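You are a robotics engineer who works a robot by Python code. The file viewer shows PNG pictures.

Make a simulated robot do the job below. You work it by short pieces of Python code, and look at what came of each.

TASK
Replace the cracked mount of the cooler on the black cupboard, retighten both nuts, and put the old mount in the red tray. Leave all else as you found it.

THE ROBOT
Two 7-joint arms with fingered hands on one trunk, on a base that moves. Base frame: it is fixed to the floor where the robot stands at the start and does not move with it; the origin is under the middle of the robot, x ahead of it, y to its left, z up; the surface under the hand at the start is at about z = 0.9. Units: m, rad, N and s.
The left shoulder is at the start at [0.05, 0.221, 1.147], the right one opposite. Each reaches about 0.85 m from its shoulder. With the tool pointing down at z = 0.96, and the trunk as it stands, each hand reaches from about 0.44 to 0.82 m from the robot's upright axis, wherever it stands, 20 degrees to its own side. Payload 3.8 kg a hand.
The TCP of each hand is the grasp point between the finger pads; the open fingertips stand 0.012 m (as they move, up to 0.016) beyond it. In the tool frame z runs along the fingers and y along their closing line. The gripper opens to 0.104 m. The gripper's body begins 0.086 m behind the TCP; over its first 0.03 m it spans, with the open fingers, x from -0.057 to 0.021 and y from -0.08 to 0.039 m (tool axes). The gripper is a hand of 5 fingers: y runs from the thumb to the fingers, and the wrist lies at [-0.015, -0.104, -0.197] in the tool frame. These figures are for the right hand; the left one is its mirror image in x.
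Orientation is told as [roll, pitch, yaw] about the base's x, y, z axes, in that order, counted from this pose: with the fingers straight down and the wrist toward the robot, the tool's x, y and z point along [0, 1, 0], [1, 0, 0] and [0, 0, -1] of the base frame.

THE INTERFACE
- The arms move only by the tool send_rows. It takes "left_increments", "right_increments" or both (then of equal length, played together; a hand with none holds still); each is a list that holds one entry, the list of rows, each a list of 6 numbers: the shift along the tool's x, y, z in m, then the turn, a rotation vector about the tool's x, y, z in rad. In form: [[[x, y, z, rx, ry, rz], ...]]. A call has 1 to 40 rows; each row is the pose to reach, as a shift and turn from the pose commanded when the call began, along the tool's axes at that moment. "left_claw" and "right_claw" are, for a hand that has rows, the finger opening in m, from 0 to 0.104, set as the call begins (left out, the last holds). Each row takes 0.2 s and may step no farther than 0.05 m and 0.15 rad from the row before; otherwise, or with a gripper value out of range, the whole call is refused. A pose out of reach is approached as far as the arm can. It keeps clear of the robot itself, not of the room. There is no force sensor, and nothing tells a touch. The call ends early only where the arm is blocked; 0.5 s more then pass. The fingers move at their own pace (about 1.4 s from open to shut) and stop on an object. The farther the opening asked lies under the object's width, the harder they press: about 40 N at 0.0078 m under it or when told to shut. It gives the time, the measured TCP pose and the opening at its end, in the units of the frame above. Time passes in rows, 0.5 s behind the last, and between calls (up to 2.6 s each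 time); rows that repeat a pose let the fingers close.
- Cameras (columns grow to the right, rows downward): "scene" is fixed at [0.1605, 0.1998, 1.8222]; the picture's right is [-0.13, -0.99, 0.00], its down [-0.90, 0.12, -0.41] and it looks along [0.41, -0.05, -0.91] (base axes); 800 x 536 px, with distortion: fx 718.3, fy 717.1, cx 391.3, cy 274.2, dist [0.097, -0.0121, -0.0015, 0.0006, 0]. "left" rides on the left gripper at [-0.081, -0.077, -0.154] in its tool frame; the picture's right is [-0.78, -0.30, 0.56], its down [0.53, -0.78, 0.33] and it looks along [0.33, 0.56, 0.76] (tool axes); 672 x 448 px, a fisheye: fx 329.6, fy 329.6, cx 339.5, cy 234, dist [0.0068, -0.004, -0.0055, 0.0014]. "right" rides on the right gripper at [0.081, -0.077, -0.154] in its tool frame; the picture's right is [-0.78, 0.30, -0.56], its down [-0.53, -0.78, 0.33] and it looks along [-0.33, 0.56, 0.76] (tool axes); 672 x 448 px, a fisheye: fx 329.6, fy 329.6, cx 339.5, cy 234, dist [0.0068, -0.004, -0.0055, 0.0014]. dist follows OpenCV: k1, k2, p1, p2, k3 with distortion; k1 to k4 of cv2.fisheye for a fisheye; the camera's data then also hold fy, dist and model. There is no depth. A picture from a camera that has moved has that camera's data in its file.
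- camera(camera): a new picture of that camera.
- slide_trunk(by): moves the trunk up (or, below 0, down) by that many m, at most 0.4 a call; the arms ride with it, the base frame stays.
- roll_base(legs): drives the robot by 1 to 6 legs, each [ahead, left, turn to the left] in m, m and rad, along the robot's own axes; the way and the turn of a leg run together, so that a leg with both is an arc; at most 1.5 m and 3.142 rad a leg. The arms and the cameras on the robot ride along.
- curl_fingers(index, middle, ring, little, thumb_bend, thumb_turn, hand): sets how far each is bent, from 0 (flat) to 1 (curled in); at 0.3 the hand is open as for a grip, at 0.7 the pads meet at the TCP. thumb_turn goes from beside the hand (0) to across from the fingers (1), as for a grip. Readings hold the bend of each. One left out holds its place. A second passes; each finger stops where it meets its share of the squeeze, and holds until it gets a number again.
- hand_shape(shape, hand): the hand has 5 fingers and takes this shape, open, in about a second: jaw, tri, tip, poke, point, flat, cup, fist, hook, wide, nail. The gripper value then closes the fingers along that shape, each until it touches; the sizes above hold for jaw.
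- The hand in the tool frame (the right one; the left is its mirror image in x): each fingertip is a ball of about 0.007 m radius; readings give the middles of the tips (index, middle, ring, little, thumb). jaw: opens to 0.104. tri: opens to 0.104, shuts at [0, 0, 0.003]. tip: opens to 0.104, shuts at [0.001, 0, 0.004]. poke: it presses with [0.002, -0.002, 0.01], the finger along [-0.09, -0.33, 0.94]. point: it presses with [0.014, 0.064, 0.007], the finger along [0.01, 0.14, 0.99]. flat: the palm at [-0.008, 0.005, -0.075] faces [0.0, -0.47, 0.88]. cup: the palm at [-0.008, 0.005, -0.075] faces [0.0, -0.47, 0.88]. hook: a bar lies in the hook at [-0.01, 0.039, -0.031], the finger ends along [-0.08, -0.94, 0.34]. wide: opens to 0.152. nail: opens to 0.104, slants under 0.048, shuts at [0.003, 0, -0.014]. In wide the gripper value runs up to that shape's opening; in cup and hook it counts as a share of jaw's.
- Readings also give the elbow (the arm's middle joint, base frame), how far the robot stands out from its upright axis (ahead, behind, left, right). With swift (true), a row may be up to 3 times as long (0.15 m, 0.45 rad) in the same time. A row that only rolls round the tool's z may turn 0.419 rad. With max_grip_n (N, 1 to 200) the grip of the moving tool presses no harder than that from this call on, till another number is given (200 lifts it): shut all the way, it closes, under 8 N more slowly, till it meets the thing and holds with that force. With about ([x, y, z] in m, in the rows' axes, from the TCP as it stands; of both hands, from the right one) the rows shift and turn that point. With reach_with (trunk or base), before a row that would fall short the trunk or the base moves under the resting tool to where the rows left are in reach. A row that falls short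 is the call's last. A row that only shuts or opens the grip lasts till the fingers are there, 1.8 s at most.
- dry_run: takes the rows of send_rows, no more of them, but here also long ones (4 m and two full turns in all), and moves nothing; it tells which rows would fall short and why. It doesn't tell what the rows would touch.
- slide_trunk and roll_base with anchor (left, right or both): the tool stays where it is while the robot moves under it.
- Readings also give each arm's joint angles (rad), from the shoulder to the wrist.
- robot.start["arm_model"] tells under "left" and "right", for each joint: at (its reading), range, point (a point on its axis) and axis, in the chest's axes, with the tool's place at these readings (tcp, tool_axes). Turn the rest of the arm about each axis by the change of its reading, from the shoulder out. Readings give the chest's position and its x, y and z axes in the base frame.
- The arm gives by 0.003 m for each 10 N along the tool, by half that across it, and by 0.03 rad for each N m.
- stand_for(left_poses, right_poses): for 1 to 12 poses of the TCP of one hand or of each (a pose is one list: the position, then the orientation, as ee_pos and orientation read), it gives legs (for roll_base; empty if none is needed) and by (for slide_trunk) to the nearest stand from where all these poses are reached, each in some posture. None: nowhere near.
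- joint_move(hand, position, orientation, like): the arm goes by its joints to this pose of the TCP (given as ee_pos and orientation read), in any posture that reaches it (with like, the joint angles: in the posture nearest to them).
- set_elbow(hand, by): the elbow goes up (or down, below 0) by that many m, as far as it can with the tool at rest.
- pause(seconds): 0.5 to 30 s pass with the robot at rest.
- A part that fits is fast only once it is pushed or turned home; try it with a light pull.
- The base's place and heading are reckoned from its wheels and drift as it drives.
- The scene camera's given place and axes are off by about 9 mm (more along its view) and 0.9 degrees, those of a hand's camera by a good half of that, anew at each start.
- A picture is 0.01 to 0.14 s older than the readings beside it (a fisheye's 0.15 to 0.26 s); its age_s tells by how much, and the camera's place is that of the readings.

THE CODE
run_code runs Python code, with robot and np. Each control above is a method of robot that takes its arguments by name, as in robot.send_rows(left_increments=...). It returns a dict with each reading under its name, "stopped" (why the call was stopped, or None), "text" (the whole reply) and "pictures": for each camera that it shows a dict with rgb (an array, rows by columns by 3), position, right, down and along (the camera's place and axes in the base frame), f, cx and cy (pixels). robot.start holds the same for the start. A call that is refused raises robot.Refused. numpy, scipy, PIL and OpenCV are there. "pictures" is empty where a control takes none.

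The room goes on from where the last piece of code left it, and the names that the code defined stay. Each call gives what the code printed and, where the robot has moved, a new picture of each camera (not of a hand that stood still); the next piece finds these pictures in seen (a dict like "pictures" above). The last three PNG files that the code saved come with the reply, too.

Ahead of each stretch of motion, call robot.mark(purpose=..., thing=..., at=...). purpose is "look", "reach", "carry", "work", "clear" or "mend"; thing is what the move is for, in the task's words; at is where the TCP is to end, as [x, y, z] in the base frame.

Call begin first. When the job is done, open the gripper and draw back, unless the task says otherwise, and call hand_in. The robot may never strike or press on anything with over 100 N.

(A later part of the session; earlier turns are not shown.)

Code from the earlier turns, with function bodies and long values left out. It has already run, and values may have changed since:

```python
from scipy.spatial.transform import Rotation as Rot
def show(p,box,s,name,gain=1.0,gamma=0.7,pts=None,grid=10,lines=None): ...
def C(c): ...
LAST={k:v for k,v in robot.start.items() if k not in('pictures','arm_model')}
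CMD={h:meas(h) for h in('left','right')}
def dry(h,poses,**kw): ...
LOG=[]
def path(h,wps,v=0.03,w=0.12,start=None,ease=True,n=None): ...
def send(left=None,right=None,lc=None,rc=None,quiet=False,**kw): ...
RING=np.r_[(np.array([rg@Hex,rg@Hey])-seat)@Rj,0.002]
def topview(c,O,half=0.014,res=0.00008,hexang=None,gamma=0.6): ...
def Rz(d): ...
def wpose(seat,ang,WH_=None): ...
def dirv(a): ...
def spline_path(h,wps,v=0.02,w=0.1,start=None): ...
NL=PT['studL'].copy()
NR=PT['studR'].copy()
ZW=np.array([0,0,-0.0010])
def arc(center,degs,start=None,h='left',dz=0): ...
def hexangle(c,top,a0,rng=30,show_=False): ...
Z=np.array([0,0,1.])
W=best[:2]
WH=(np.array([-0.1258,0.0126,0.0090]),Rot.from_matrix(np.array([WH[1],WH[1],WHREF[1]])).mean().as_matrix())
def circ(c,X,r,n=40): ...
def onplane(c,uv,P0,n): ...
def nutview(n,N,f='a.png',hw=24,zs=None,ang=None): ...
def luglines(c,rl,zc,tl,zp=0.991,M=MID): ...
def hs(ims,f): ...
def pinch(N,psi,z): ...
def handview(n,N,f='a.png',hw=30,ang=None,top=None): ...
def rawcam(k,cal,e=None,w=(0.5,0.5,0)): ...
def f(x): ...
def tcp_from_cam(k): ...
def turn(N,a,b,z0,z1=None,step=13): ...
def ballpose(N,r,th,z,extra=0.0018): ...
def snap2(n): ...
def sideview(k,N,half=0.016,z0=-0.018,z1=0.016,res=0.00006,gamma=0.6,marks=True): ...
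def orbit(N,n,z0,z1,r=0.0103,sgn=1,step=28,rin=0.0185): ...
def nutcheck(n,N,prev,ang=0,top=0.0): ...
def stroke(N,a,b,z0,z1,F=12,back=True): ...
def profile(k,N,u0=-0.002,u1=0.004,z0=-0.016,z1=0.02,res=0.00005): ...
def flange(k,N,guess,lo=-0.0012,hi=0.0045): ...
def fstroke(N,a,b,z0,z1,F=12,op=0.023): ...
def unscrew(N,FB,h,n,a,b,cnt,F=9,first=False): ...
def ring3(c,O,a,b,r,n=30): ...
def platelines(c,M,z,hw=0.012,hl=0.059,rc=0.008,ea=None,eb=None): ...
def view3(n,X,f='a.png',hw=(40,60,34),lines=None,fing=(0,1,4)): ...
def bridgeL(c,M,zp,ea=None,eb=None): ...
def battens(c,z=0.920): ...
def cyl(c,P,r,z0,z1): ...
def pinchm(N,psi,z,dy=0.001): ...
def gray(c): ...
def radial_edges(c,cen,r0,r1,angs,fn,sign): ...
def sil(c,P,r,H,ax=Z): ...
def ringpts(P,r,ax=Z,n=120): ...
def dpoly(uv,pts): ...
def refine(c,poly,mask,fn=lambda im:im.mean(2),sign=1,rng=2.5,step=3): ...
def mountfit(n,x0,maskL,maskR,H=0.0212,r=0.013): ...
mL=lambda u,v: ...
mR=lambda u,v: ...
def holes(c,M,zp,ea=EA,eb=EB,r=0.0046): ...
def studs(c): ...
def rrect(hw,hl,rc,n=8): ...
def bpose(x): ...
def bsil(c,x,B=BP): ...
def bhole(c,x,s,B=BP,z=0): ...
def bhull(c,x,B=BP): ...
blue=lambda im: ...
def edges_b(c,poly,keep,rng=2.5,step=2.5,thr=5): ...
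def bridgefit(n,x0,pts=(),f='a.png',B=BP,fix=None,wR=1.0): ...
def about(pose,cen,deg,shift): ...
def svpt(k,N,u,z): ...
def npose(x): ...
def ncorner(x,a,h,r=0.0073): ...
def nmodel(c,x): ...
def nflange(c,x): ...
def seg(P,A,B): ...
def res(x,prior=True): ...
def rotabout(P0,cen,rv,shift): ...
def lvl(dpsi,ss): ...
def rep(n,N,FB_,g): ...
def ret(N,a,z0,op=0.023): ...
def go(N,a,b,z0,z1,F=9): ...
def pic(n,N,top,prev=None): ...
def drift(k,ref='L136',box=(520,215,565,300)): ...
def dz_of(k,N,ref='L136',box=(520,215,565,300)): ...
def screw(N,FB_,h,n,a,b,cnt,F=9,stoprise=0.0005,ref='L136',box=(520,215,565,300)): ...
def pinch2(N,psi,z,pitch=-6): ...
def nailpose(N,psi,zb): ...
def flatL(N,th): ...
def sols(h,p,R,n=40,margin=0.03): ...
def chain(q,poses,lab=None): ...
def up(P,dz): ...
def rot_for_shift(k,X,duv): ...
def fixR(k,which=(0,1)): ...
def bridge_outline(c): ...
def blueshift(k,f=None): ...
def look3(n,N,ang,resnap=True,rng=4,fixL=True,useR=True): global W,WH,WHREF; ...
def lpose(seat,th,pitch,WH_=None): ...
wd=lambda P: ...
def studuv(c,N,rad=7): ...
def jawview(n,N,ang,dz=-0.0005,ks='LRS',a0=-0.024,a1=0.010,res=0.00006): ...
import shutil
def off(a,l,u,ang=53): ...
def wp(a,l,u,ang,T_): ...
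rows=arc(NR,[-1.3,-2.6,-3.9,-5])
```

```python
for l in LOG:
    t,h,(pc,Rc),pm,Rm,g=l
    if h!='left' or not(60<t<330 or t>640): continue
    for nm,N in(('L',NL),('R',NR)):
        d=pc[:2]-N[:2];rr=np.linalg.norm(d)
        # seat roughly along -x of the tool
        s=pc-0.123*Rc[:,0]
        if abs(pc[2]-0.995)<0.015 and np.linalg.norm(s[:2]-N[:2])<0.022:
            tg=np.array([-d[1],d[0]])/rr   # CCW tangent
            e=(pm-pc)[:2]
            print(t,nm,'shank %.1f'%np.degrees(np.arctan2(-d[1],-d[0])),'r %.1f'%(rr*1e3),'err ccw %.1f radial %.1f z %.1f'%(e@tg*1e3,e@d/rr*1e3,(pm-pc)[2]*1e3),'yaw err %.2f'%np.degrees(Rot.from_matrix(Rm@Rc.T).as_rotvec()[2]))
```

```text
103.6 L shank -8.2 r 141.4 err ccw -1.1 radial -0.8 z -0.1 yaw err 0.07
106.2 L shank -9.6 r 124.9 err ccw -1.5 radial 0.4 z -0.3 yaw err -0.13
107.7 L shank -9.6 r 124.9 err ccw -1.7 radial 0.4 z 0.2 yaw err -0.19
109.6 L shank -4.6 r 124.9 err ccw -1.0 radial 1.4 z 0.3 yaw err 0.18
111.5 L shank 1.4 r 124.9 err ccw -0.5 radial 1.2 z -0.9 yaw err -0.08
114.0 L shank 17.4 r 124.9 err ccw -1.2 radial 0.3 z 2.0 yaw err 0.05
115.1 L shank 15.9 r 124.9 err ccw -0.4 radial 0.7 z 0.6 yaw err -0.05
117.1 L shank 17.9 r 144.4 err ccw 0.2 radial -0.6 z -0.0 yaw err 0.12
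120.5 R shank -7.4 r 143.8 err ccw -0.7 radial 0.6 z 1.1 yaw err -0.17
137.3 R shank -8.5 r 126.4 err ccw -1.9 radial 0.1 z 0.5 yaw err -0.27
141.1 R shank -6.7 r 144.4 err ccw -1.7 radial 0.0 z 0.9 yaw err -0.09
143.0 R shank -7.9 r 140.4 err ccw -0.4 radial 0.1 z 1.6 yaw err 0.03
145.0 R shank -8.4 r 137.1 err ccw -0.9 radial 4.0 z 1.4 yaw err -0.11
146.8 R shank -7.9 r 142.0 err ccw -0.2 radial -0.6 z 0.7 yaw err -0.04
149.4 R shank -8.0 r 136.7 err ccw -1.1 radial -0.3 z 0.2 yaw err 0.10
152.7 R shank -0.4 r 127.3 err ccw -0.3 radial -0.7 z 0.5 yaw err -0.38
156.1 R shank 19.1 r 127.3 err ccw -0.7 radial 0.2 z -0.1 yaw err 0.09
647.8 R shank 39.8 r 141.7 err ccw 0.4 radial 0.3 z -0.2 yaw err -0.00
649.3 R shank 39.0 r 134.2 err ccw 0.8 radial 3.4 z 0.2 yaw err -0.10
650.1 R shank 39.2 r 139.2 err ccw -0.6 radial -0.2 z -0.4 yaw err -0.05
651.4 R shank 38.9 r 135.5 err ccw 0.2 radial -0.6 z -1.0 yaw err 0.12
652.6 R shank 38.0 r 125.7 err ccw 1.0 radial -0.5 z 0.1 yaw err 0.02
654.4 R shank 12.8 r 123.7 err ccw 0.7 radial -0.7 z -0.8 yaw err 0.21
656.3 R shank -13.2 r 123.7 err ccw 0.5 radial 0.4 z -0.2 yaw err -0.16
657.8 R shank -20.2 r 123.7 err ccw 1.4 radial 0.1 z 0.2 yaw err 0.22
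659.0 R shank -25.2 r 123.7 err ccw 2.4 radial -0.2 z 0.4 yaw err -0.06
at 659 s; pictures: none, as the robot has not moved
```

```python
WH195=WH
p0,R0_=CMD['left']
U=arc(NR,[3.6])[0]
# unloaded grip: take the ring lag out of the spanner's pose in the hand
Wun=(W[0],Rz(3.0)@W[1]); WHu=(U[1].T@(Wun[0]-U[0]),U[1].T@Wun[1])
print(np.round(WHu[0],4),np.round(WHu[0]+WHu[1]@RING,4))
WH=WHu
A=(U[0]-0.019*dirv(-6.3),U[1])
TL=NL+ZW
wps=[A,wpose([0.511,0.008,1.006],5),wpose([0.510,0.042,1.007],35),wp(-20,1.5,4,55,TL)]
rows=[U]+path('left',[A],v=0.007,start=U)+spline_path('left',wps[1:],v=0.018,w=0.10,start=A)
mid=(NL+NR)/2;bd=(NL-NR)/np.linalg.norm(NL-NR);bn=np.array([bd[1],-bd[0],0])
def lugdist(x):
    d=x-mid;return np.hypot(max(abs(d@bd)-0.015,0),max(abs(d@bn)-0.003,0))
for P in rows:
    s=P[0]+P[1]@WH[0];Rw=P[1]@WH[1];hc=s-0.002*Rw[:,0]
    print(np.round(s,4),'dir %.1f'%np.degrees(np.arctan2(Rw[1,0],Rw[0,0])),'lug %.1f'%((lugdist(hc)-0.016)*1e3),'wd %.3f'%wd(P),np.round(P[0],3))
print(dry('left',rows)['text'][:300])
c=C('S195');print([hexangle(C(k+'195'),NL-0.0003*Z,50) for k in 'LRS'])
hs([topview(C(k+'195'),NL-0.0003*Z,half=0.014,res=6e-5,hexang=55) for k in 'LRS'],'a.png')
```

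```text
[-0.123   0.0081  0.0018] [ 0.027  -0.0101  0.001 ]
[ 0.5408 -0.012   0.9988] dir -6.1 lug 13.4 wd 0.413 [0.426 0.034 0.993]
[ 0.5391 -0.0118  0.9988] dir -6.1 lug 13.1 wd 0.412 [0.425 0.034 0.993]
[ 0.5341 -0.0112  0.9988] dir -6.1 lug 12.7 wd 0.407 [0.42  0.034 0.993]
[ 0.5285 -0.0106  0.9988] dir -6.1 lug 13.4 wd 0.401 [0.414 0.035 0.993]
[ 0.5236 -0.0101  0.9988] dir -6.1 lug 14.7 wd 0.396 [0.409 0.036 0.993]
[ 0.5219 -0.0099  0.9988] dir -6.1 lug 15.4 wd 0.394 [0.407 0.036 0.993]
[ 0.5201 -0.0076  1.    ] dir -4.8 lug 14.5 wd 0.387 [0.405 0.035 0.994]
[ 5.1430e-01 -9.0000e-04  1.0035e+00] dir -0.7 lug 13.7 wd 0.366 [0.396 0.034 0.998]
[0.5109 0.0078 1.006 ] dir 4.9 lug 12.4 wd 0.343 [0.39  0.031 1.001]
[0.5127 0.0156 1.0064] dir 10.4 lug 8.9 wd 0.326 [0.39  0.027 1.001]
[0.5136 0.0223 1.0066] dir 16.0 lug 7.4 wd 0.309 [0.39  0.021 1.002]
[0.5136 0.0282 1.0068] dir 21.6 lug 6.8 wd 0.293 [0.391 0.015 1.002]
[0.5127 0.0339 1.0069] dir 27.2 lug 7.1 wd 0.279 [0.392 0.009 1.002]
[0.5109 0.0396 1.007 ] dir 32.8 lug 8.2 wd 0.266 [0.393 0.003 1.002]
[0.5093 0.0457 1.0069] dir 38.4 lug 9.2 wd 0.257 [ 0.396 -0.002  1.002]
[0.5114 0.0516 1.0062] dir 44.0 lug 7.0 wd 0.255 [ 0.403 -0.007  1.001]
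[0.5157 0.057  1.0051] dir 49.6 lug 4.1 wd 0.258 [ 0.413 -0.012  1.   ]
[0.5192 0.0607 1.0041] dir 53.6 lug 2.9 wd 0.263 [ 0.422 -0.015  0.999]
[0.5203 0.0619 1.0038] dir 55.0 lug 2.8 wd 0.265 [ 0.425 -0.016  0.999]
every row is in reach
left fingertips at the last pose, as now bent (base frame): [[0.433, -0.014, 0.994], [0.422, -0.023, 0.994], [0.364, 0.017, 1.01], [0.352, 0.012, 1.01], [0.426, -0.022, 1.008]]
[np.float64(54.0), np.float64(54.0), np.float64(54.0)]
at 659 s; pictures: scene, a.png
```

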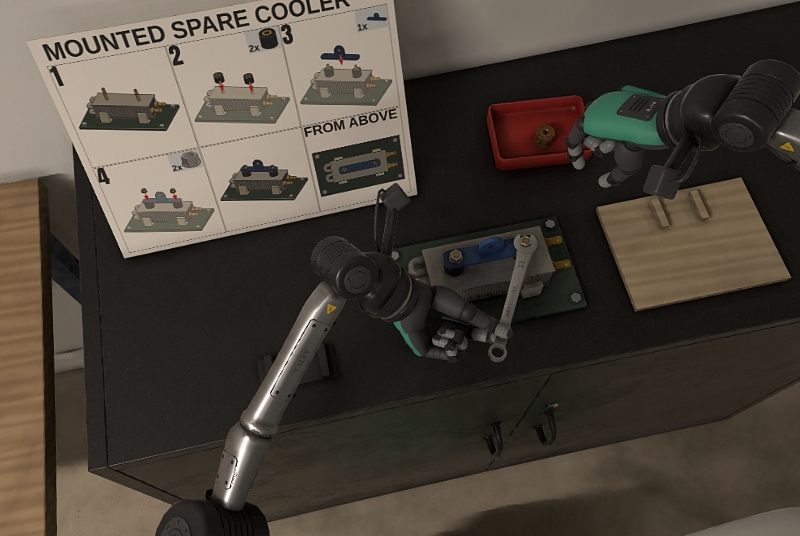

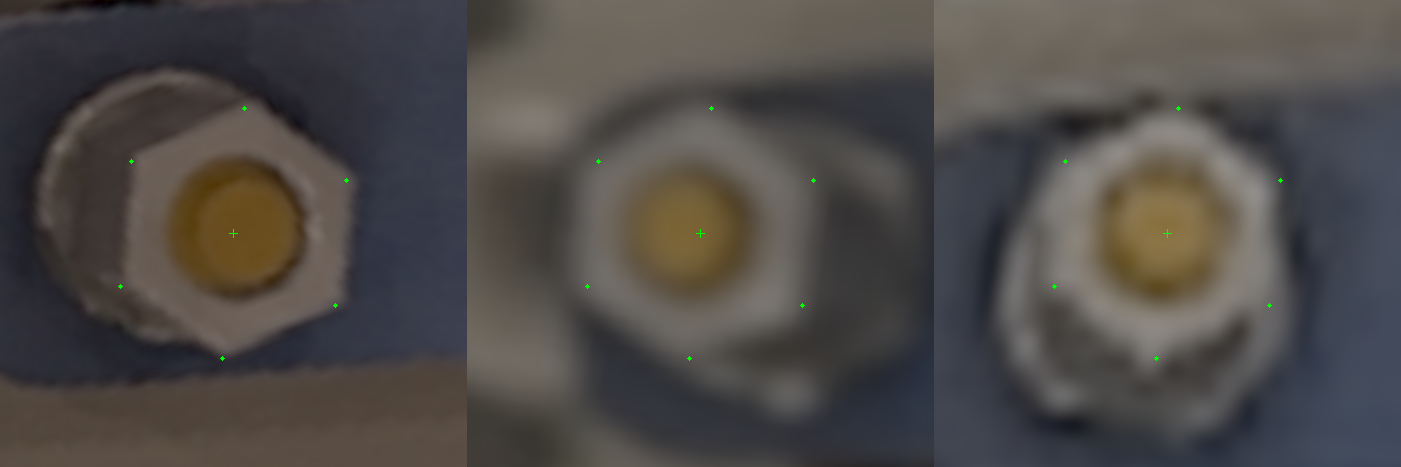

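```python
robot.mark(purpose="clear",thing="spanner off the right nut",at=[float(x) for x in A[0]])
WHREF=WHu
r=send(left=rows[:6])
look3(196,NR,-6)
shutil.copy('a.png','b.png')
jawview(196,NR,-6,a0=-0.024,a1=0.012)
print([hexangle(C(k+'196'),NR-0.0003*Z,-4) for k in 'LRS'])
```

```text
t=660.7 left cmd [0.4075 0.0358 0.9926] [-39.   79.2  30.1] err mm [ 0.  -1.2  0.8] deg [ 0.14  0.25 -0.14] grip 0.0
660.7 seat [ 0.524  -0.0084  0.999 ] jaw dir -5.9 roll -0.1 pitch(down) -0.8 in tool [-0.1245  0.0084 -0.0003] score 2.2 cost 56.4 ring in tool [ 0.0256 -0.0096 -0.0004] res [-0.   0.3] fix [-0.4  3. ] [[-0.6  1. ]]
seat rel nut: along -17.6 lateral(left) 1.7 up -0.7 mm tips [[-8.8, 5.0, 3.8], [9.8, 5.1, 4.1], [0.2, -9.3, 2.1]]
L   [-2..2] L 7.34 R -6.46 mid 0.44  [-10..-8] L 5.66 R -7.90 mid -1.12  [-13..-10] L 7.64 R -8.50 mid -0.43  [-16..-13] L 5.96 R -8.50 mid -1.27
R   [-2..2] L 7.04 R -6.64 mid 0.20  [-10..-8] L 7.76 R -5.20 mid 1.28  [-13..-10] L 7.82 R -4.90 mid 1.46  [-16..-13] L 7.94 R -5.02 mid 1.46
S   [-2..2] L 4.82 R -6.82 mid -1.00  [-10..-8] L 7.94 R -8.50 mid -0.28  [-13..-10] L 8.00 R -4.84 mid 1.58  [-16..-13] L 8.18 R -5.02 mid 1.58
[np.float64(-3.0), np.float64(-5.0), np.float64(-10.0)]
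at 661 s; pictures: scene, left, b.png, a.png
```

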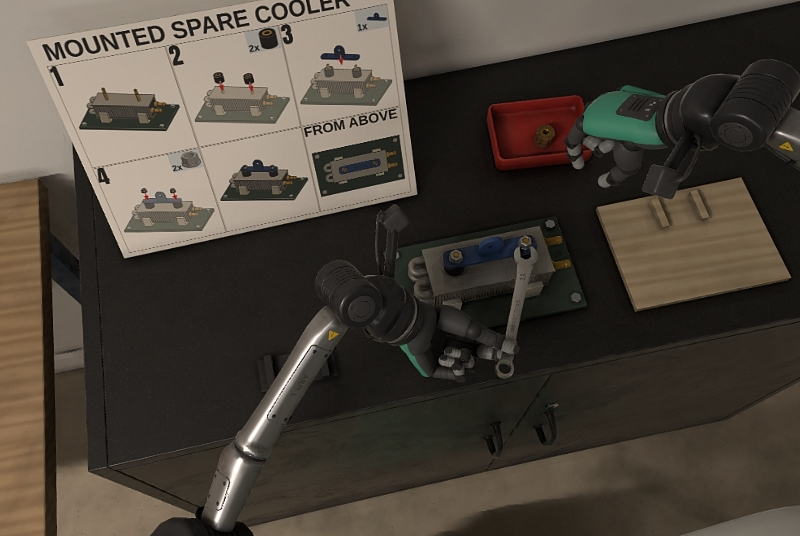

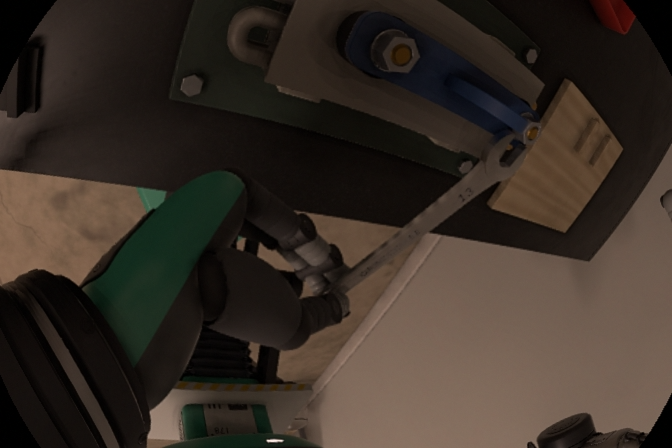

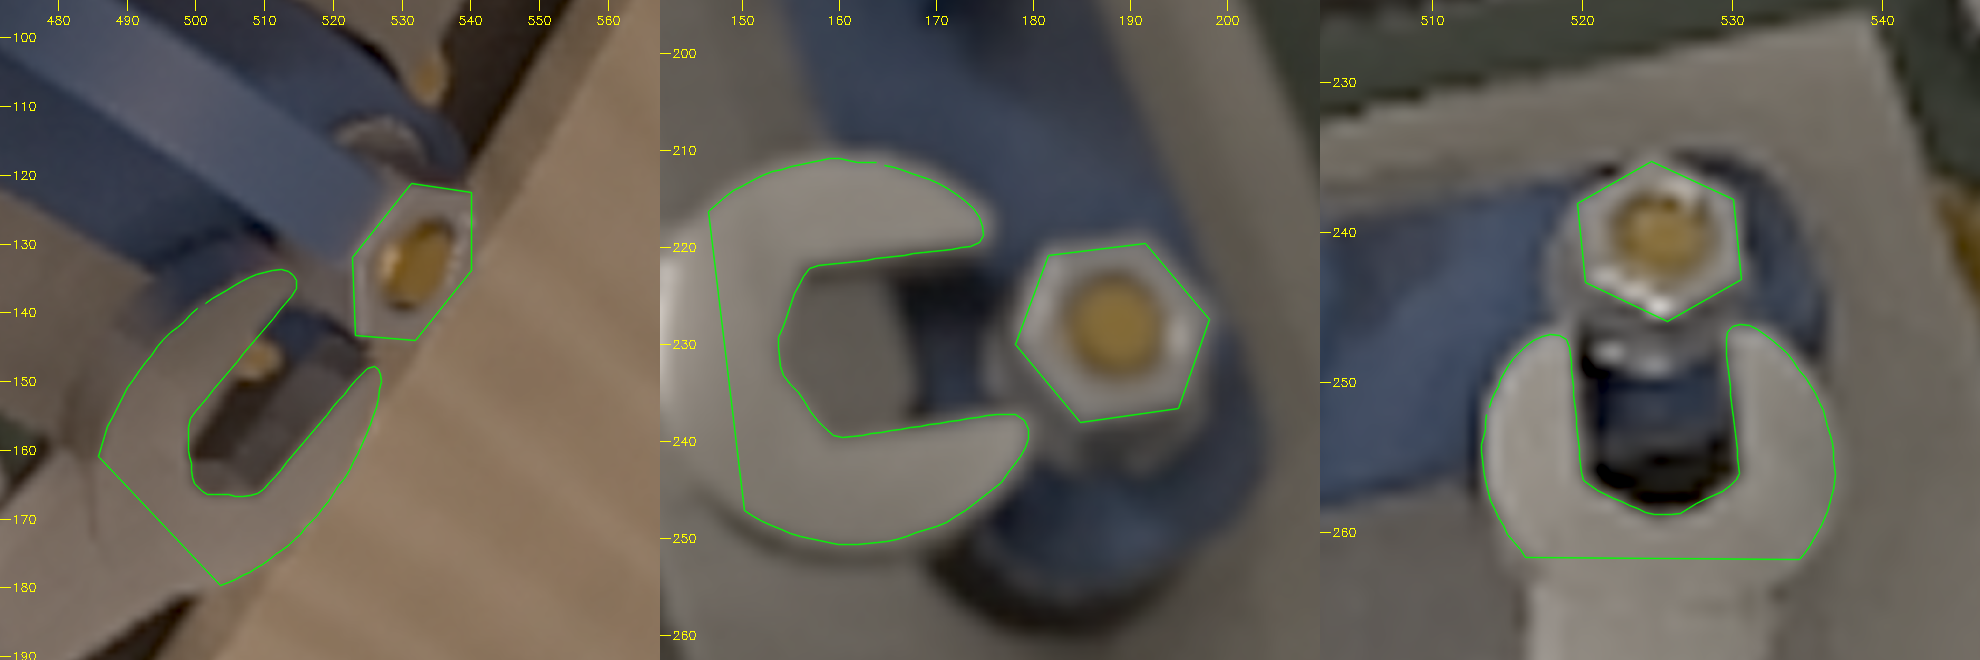

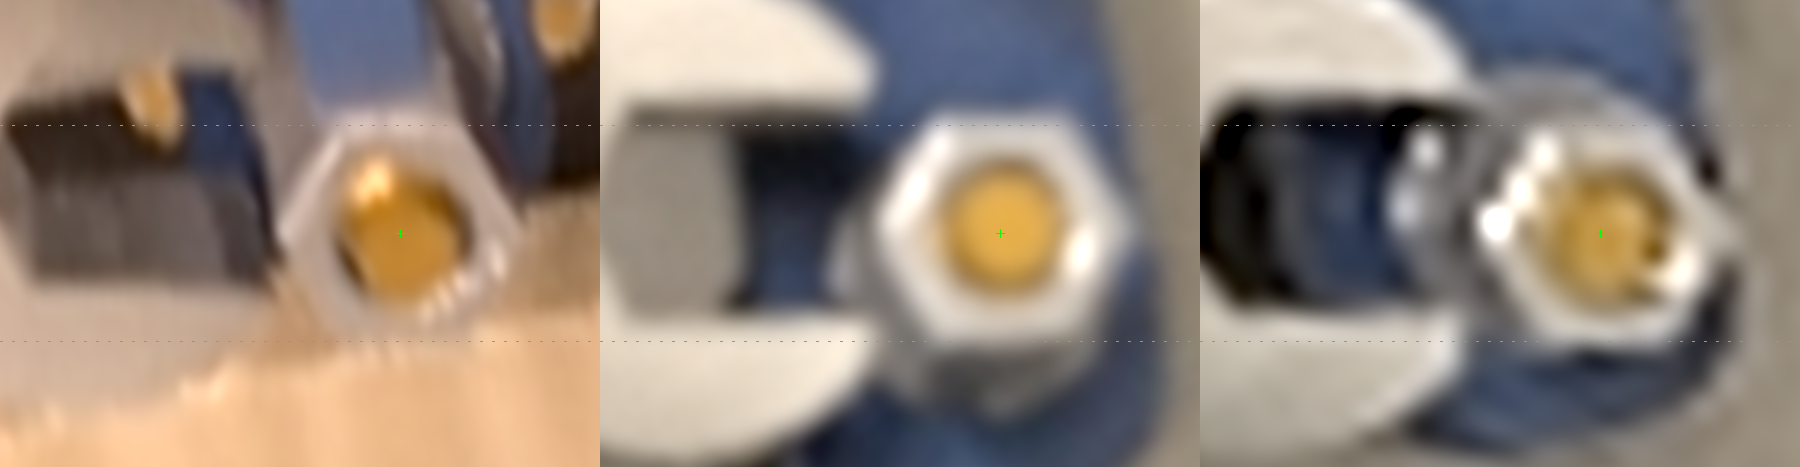

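```python
WHREF=WH
THL=54.5
wps=[wpose([0.512,0.008,1.005],5),wpose([0.510,0.043,1.006],35),wp(-18,1.5,2.0,THL,TL)]
rows=spline_path('left',wps,v=0.018,w=0.10)
print([ '%.1f/%.3f'%((lugdist(P[0]+P[1]@WH[0]-0.002*(P[1]@WH[1])[:,0])-0.016)*1e3,wd(P)) for P in rows])
t_=dry('left',rows)['text'];print(t_[:60])
assert t_.startswith('every row')
robot.mark(purpose="carry",thing="spanner to the left nut",at=[float(x) for x in rows[-1][0]])
r=send(left=rows)
look3(197,NL,THL)
shutil.copy('a.png','b.png')
jawview(197,NL,THL,a0=-0.026,a1=0.010)
```

```text
['12.3/0.387', '12.1/0.366', '11.4/0.343', '8.1/0.326', '6.7/0.310', '6.2/0.294', '6.7/0.280', '8.0/0.267', '9.1/0.258', '7.1/0.256', '4.3/0.259', '3.3/0.264', '3.3/0.266']
every row is in reach
left fingertips at the last pose, as n
t=663.7 left cmd [ 0.4252 -0.0159  0.997 ] [-35.5  79.6  93.8] err mm [ 1.  -0.6  0.5] deg [-0.25  0.09  0.04] grip 0.0
663.7 seat [0.5216 0.0632 1.009 ] jaw dir 54.4 roll 0.4 pitch(down) -3.3 in tool [-0.1252  0.0012 -0.0009] score 2.9 cost 57.8 ring in tool [ 0.0256 -0.0082 -0.    ] res [0.8 0.1] fix [-1.7  0.7] [[-1.2  0.2]]
seat rel nut: along -18.2 lateral(left) 1.0 up 9.2 mm tips [[-9.9, 4.4, 3.7], [12.6, 2.7, 4.3], [1.3, -9.6, 3.1]]
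L   [-2..2] L 6.50 R -7.84 mid -0.67  [-10..-8] L 6.02 R -5.02 mid 0.50  [-13..-10] L 8.36 R -4.90 mid 1.73  [-16..-13] L 5.36 R -4.84 mid 0.26
R   [-2..2] L 6.98 R -6.28 mid 0.35  [-10..-8] L 6.14 R -4.84 mid 0.65  [-13..-10] L 7.34 R -4.84 mid 1.25  [-16..-13] L 7.70 R -4.84 mid 1.43
S   [-2..2] L 7.22 R -6.46 mid 0.38  [-10..-8] L 8.12 R -7.60 mid 0.26  [-13..-10] L 8.48 R -7.54 mid 0.47  [-16..-13] L 5.48 R -7.42 mid -0.97
at 664 s; pictures: scene, left, b.png, a.png
```

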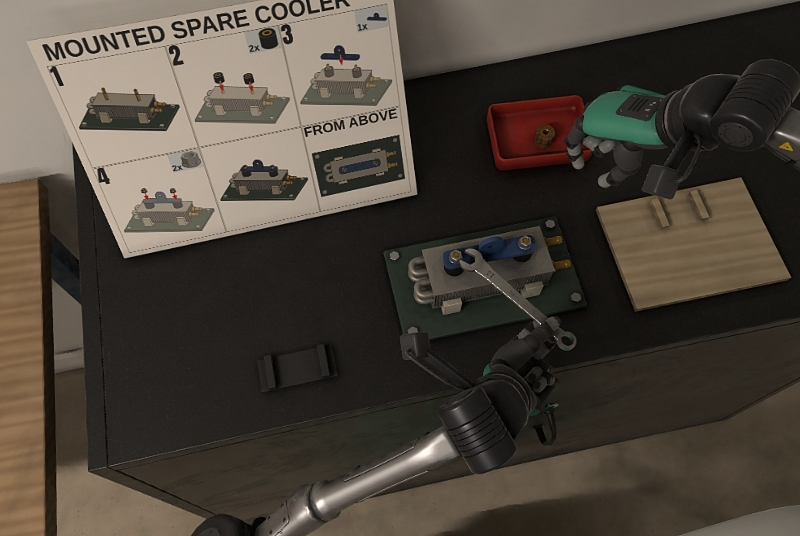

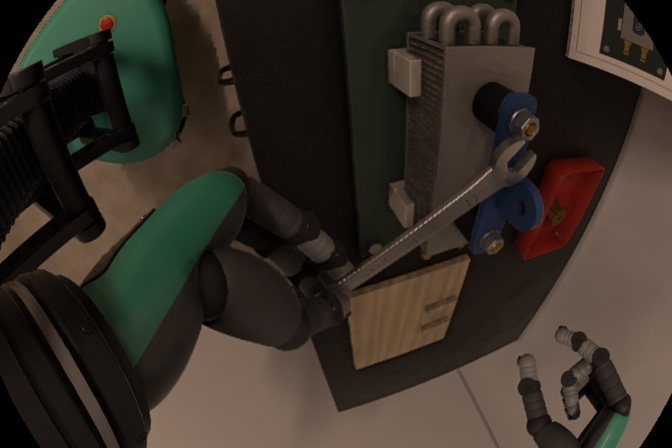

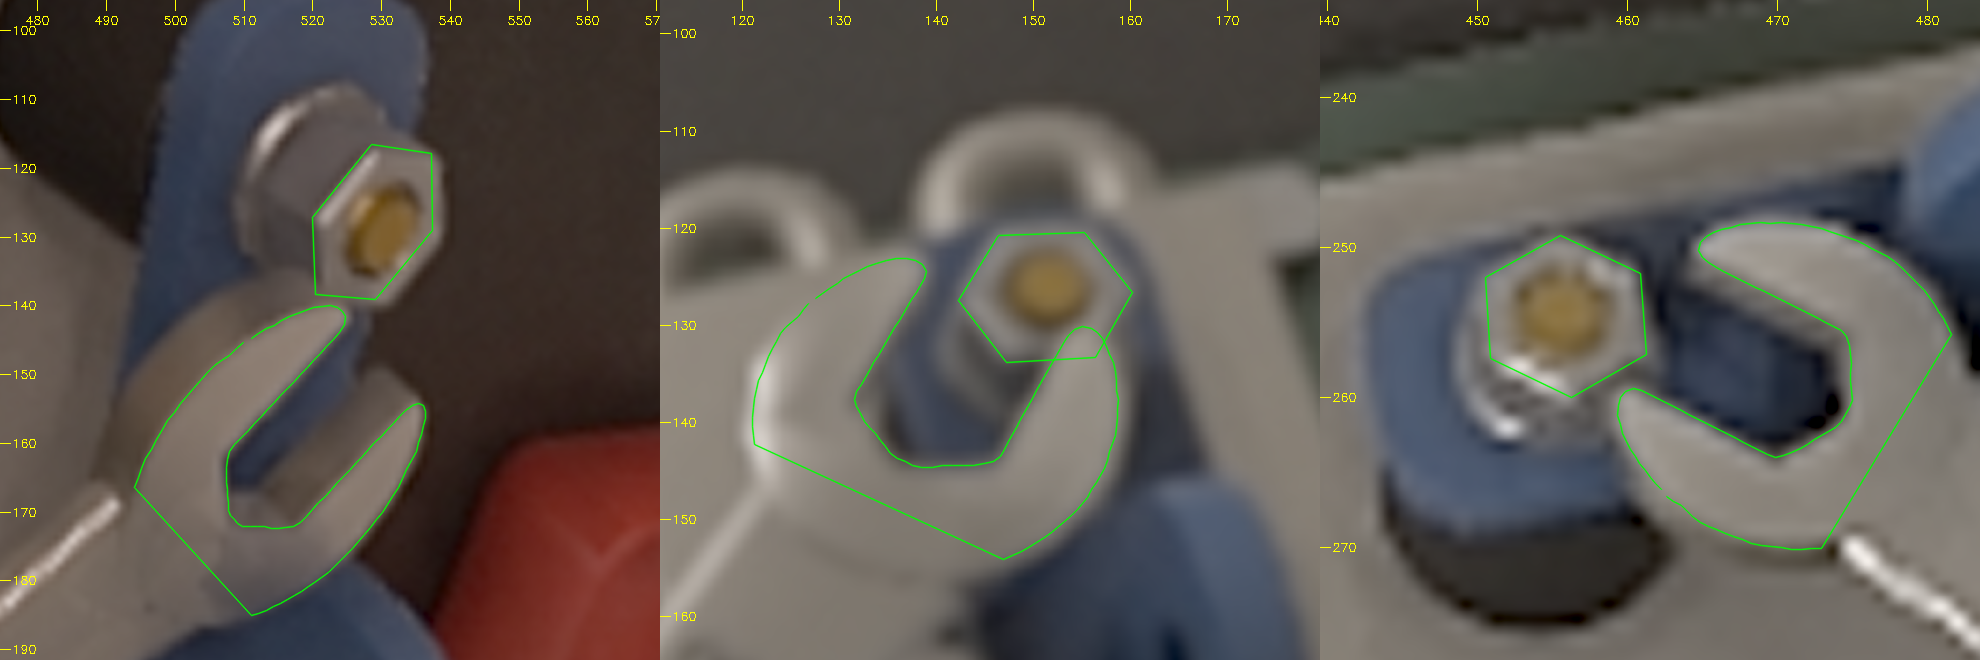

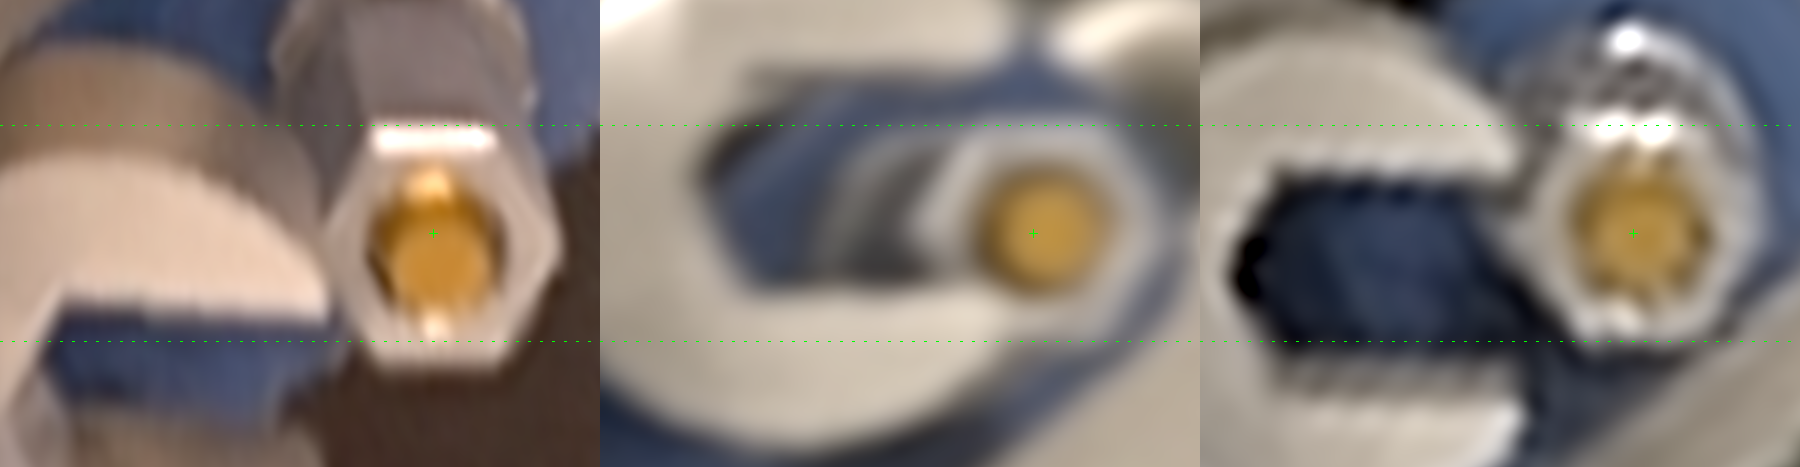

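```python
WHREF=WH
rows=path('left',[wp(-15.8,0.2,0.6,THL,TL)],v=0.005,w=0.03)
print(len(rows),[round(wd(P),3) for P in rows])
t_=dry('left',rows)['text'];print(t_[:60])
assert t_.startswith('every row')
r=send(left=rows)
look3(198,NL,THL)
shutil.copy('a.png','b.png')
jawview(198,NL,THL,a0=-0.024,a1=0.010)
```

```text
3 [np.float64(0.267), np.float64(0.269), np.float64(0.27)]
every row is in reach
left fingertips at the last pose, as n
t=664.8 left cmd [ 0.4271 -0.015   0.9955] [-19.1  81.6 110.2] err mm [-1.   0.3 -0.1] deg [-0.02 -0.02  0.  ] grip 0.0
664.8 seat [0.5189 0.0669 1.0202] jaw dir 56.1 roll -1.0 pitch(down) -8.1 in tool [-0.1239 -0.0178 -0.0083] score 2.88 cost 80.3 ring in tool [ 0.0266 -0.0067 -0.0007] res [ 0.1 -0.6] fix [-2.3 -1. ] [[-4.2 -0.5]]
seat rel nut: along -16.7 lateral(left) 5.4 up 20.4 mm tips [[-10.9, 3.0, 3.0], [6.8, 5.2, 4.3], [0.8, -9.5, 1.9]]
L   [-2..2] L 4.88 R -8.02 mid -1.57  [-10..-8] L 5.18 R -4.84 mid 0.17  [-13..-10] L 7.52 R -5.44 mid 1.04  [-16..-13] L 6.68 R -8.50 mid -0.91
R   [-2..2] L 4.82 R -8.50 mid -1.84  [-10..-8] L 7.64 R -8.50 mid -0.43  [-13..-10] L 6.80 R -8.50 mid -0.85  [-16..-13] L 8.48 R -8.26 mid 0.11
S   [-2..2] L 7.22 R -6.46 mid 0.38  [-10..-8] L 8.48 R -8.50 mid -0.01  [-13..-10] L 4.82 R -8.50 mid -1.84  [-16..-13] L 4.82 R -8.50 mid -1.84
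at 665 s; pictures: scene, left, b.png, a.png
```

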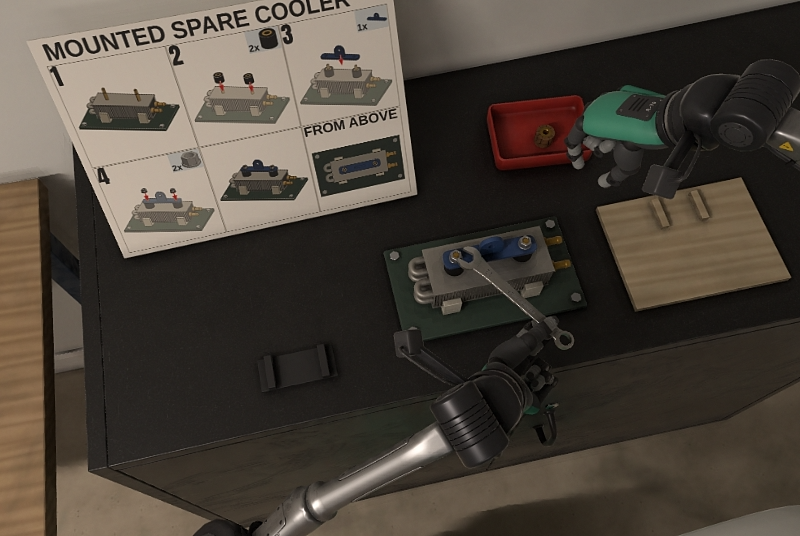

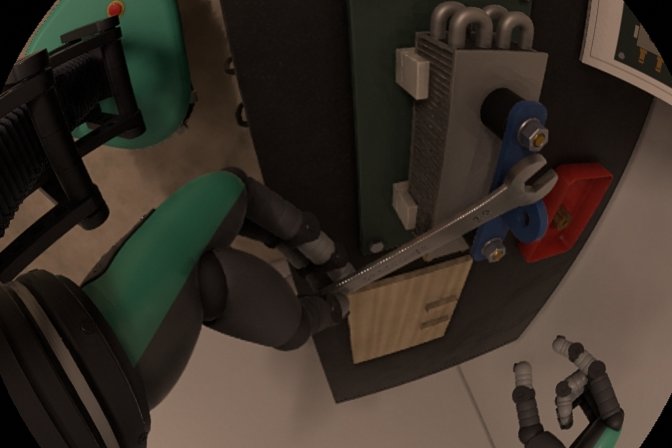

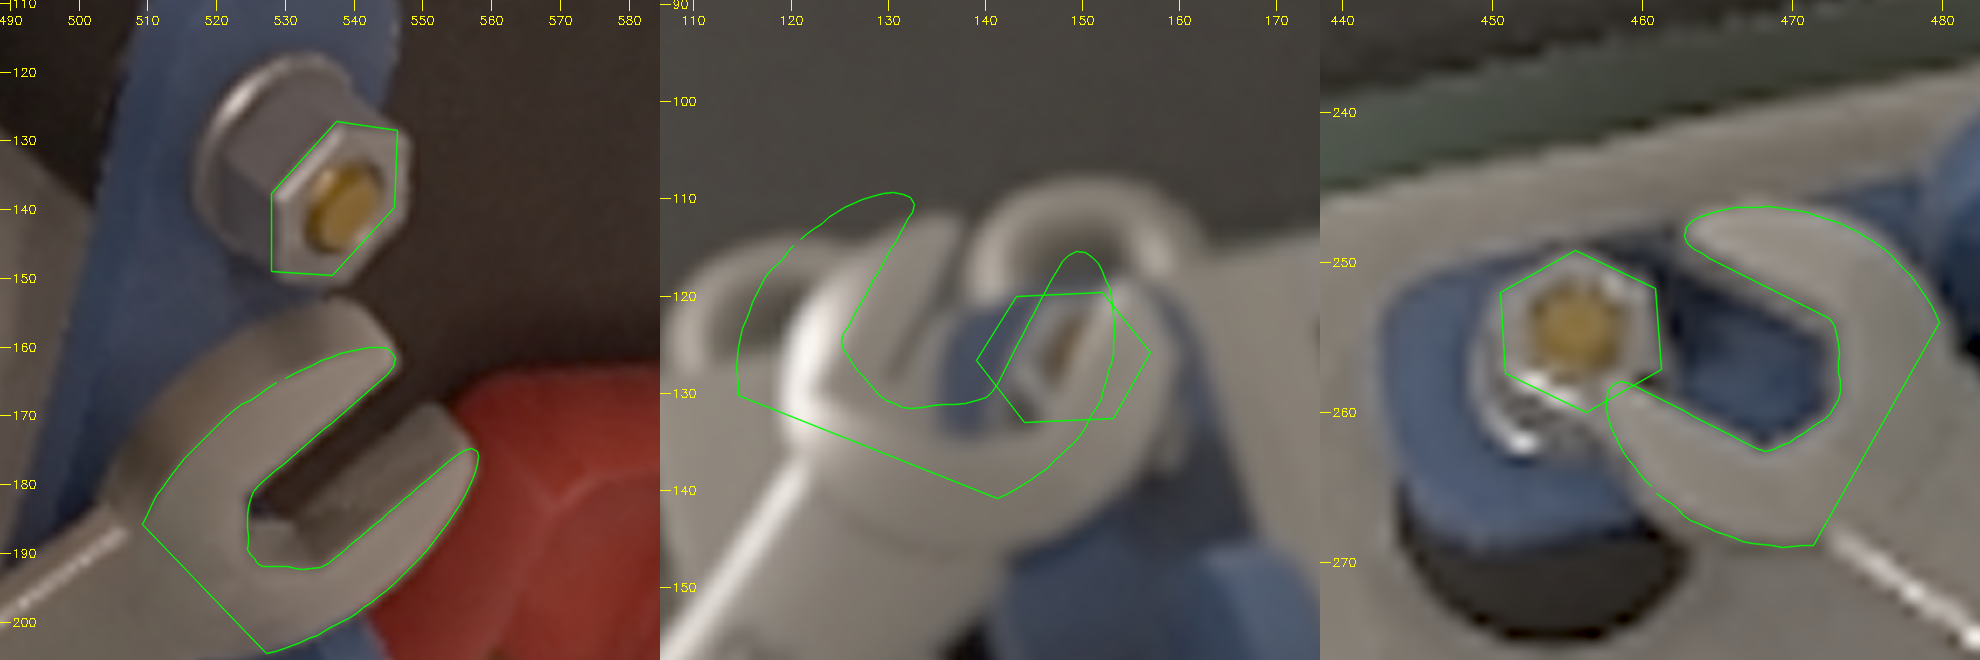

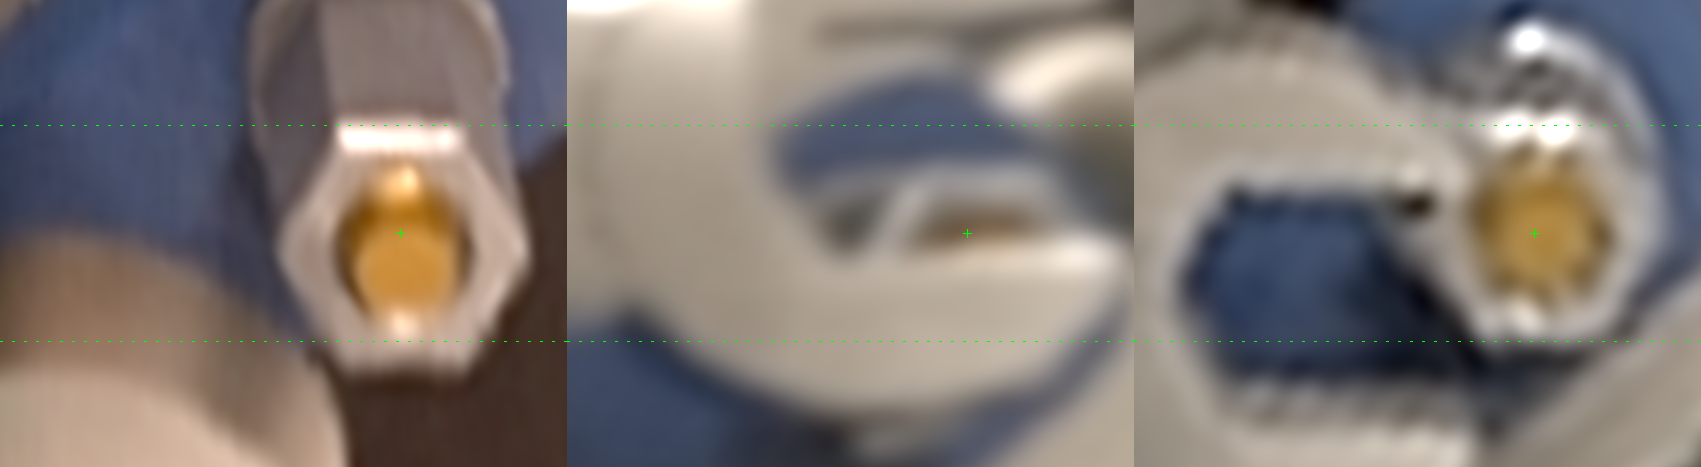

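```python
WHREF=WH
look3(199,NL,THL,useR=False)
shutil.copy('a.png','b.png')
print(LAST['left_bend'],LAST['left_fingertips'],LAST['left_grip_width'])
ims=[]
for n in (187,196,197,199):
    c=C(f'L{n}');ims.append(show(c,(270,215,400,345),3.7,None,gamma=0.5))
hs(ims,'a.png')
```

```text
664.8 seat [0.5194 0.0666 1.0198] jaw dir 56.3 roll -1.1 pitch(down) -8.3 in tool [-0.1241 -0.0175 -0.0077] score 2.89 cost 27.9 ring in tool [ 0.0264 -0.0059  0.0005] res [ 0.  -0.1] fix [-2.3 -0.9] [[-4.3 -0.5]]
seat rel nut: along -16.7 lateral(left) 4.7 up 20.0 mm tips [[-10.9, 3.0, 3.0], [6.8, 5.2, 4.3], [0.8, -9.5, 1.9]]
[0.71, 0.7, 1.0, 1.0, 0.68, 1.0] [[-0.0109, 0.003, 0.003], [0.0068, 0.0052, 0.0043], [0.0248, -0.0043, -0.0663], [0.0379, -0.0053, -0.0703], [0.0008, -0.0095, 0.0019]] 0.0
at 665 s; pictures: b.png, a.png
```

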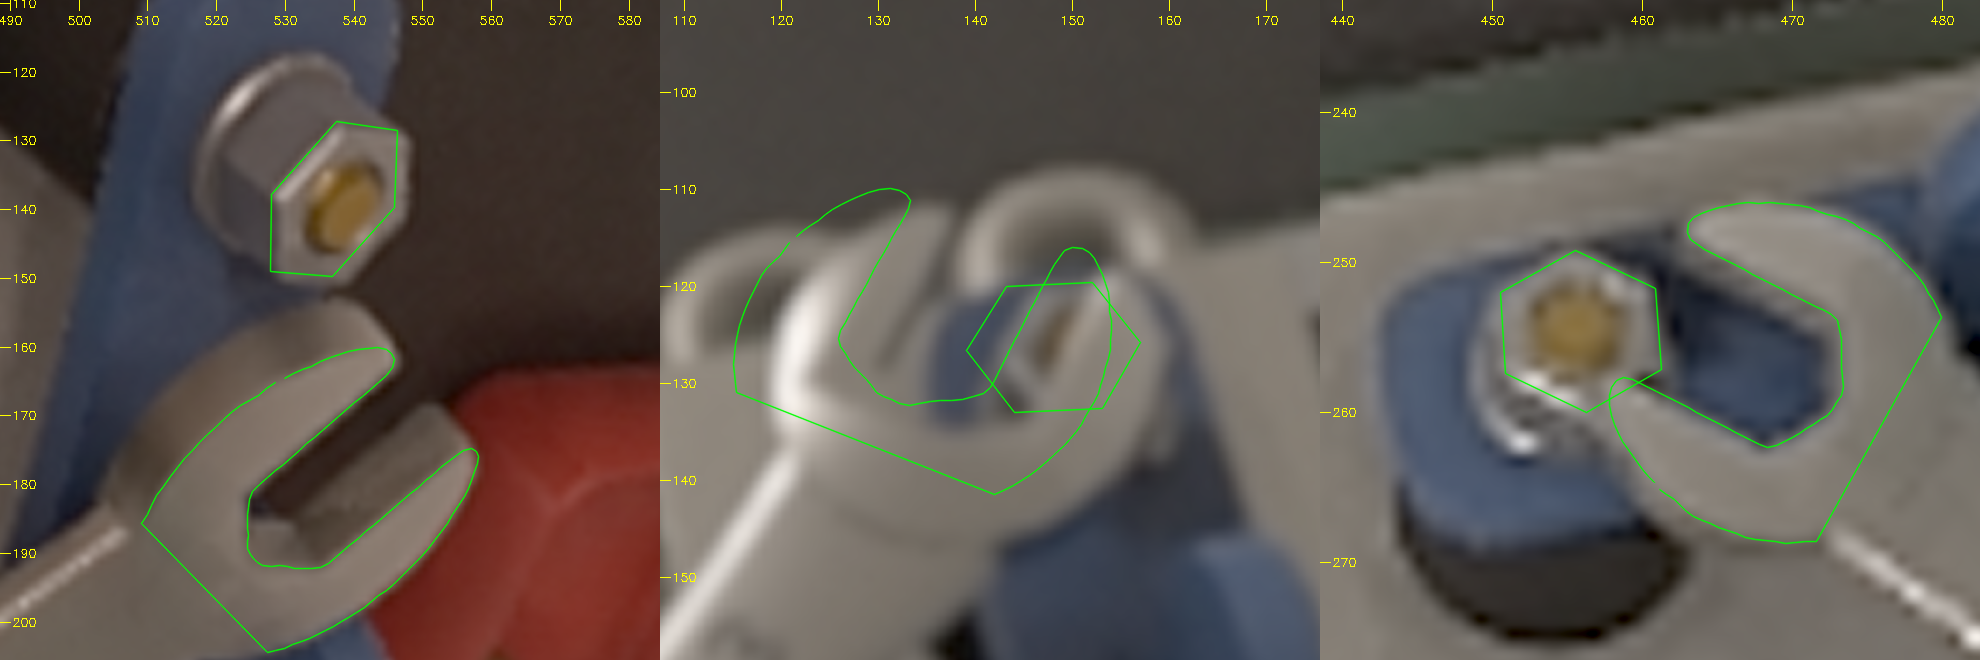

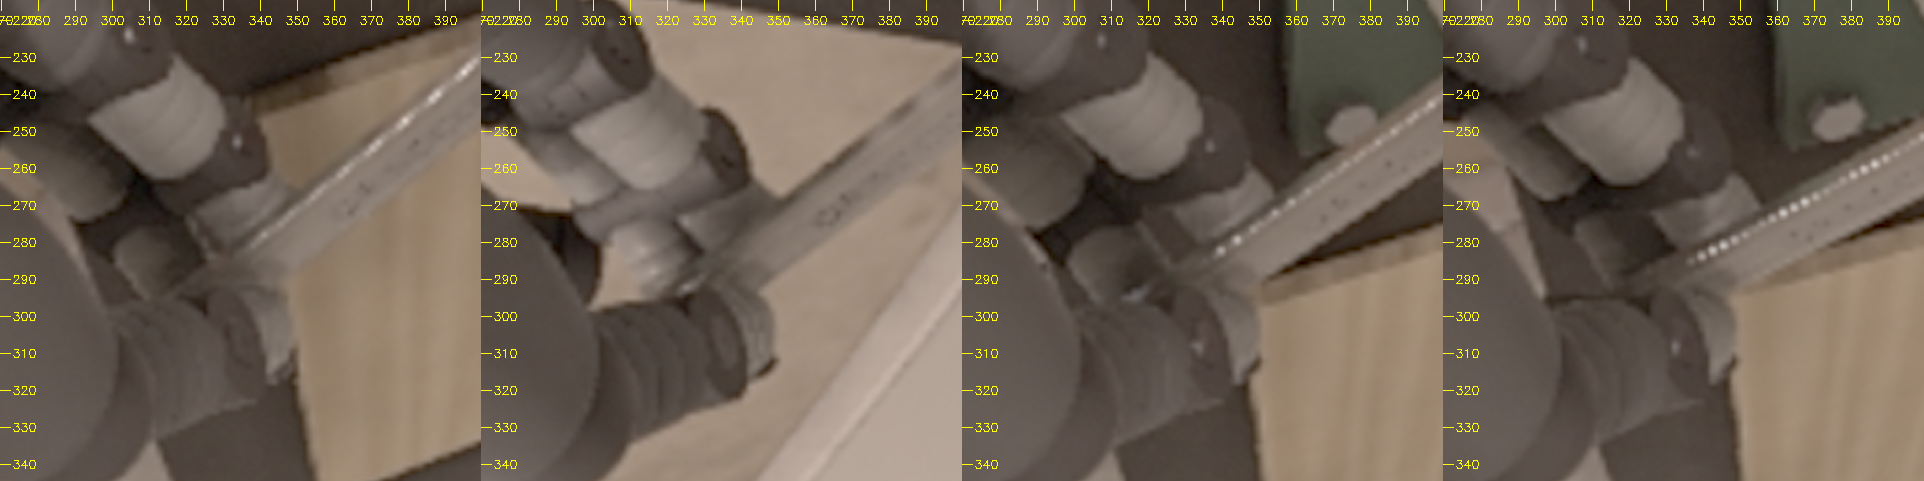

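```python
WHREF=WH
rows=path('left',[wp(-17,1.2,8,THL,TL),wp(-16,0.2,1.2,THL,TL)],v=0.007,w=0.05)
print(len(rows),[round(wd(P),3) for P in rows],np.round(rows[-1][0],4))
t_=dry('left',rows)['text'];print(t_[:300])
assert t_.startswith('every row')
r=send(left=rows)
look3(200,NL,THL)
shutil.copy('a.png','b.png')
jawview(200,NL,THL,a0=-0.024,a1=0.010)
```

```text
6 [np.float64(0.27), np.float64(0.273), np.float64(0.277), np.float64(0.281), np.float64(0.282), np.float64(0.283)] [ 0.4271 -0.0157  0.9947]
every row is in reach
left fingertips at the last pose, as now bent (base frame): [[0.437, -0.012, 0.991], [0.425, -0.023, 0.99], [0.369, 0.021, 1.011], [0.358, 0.017, 1.014], [0.429, -0.018, 1.004]]
t=666.2 left cmd [ 0.4271 -0.0157  0.9947] [ 32.8  79.6 159.8] err mm [-0.6 -1.   0.3] deg [0.01 0.06 0.18] grip 0.0
666.2 seat [0.5243 0.0641 0.997 ] jaw dir 54.4 roll -1.2 pitch(down) 1.3 in tool [-0.1249 -0.0138 -0.0063] score 2.79 cost 50.6 ring in tool [ 0.0258 -0.0056  0.001 ] res [0.2 0.2] fix [-2.7 -1.5] [[-1.1  0.3]]
seat rel nut: along -15.8 lateral(left) -0.7 up -2.8 mm tips [[-8.5, 1.6, 3.0], [6.3, 2.8, 4.6], [0.6, -8.0, 1.2]]
L   [-2..2] L 6.38 R -7.96 mid -0.79  [-10..-8] L 8.18 R -7.24 mid 0.47  [-13..-10] L 4.82 R -8.50 mid -1.84  [-16..-13] L 4.82 R -8.50 mid -1.84
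R   [-2..2] L 6.92 R -6.52 mid 0.20  [-10..-8] L 4.88 R -7.96 mid -1.54  [-13..-10] L 4.88 R -7.78 mid -1.45  [-16..-13] L 4.82 R -7.66 mid -1.42
S   [-2..2] L 7.22 R -6.46 mid 0.38  [-10..-8] L 8.12 R -5.08 mid 1.52  [-13..-10] L 8.00 R -5.20 mid 1.40  [-16..-13] L 7.76 R -5.38 mid 1.19
at 666 s; pictures: scene, left, b.png, a.png
```

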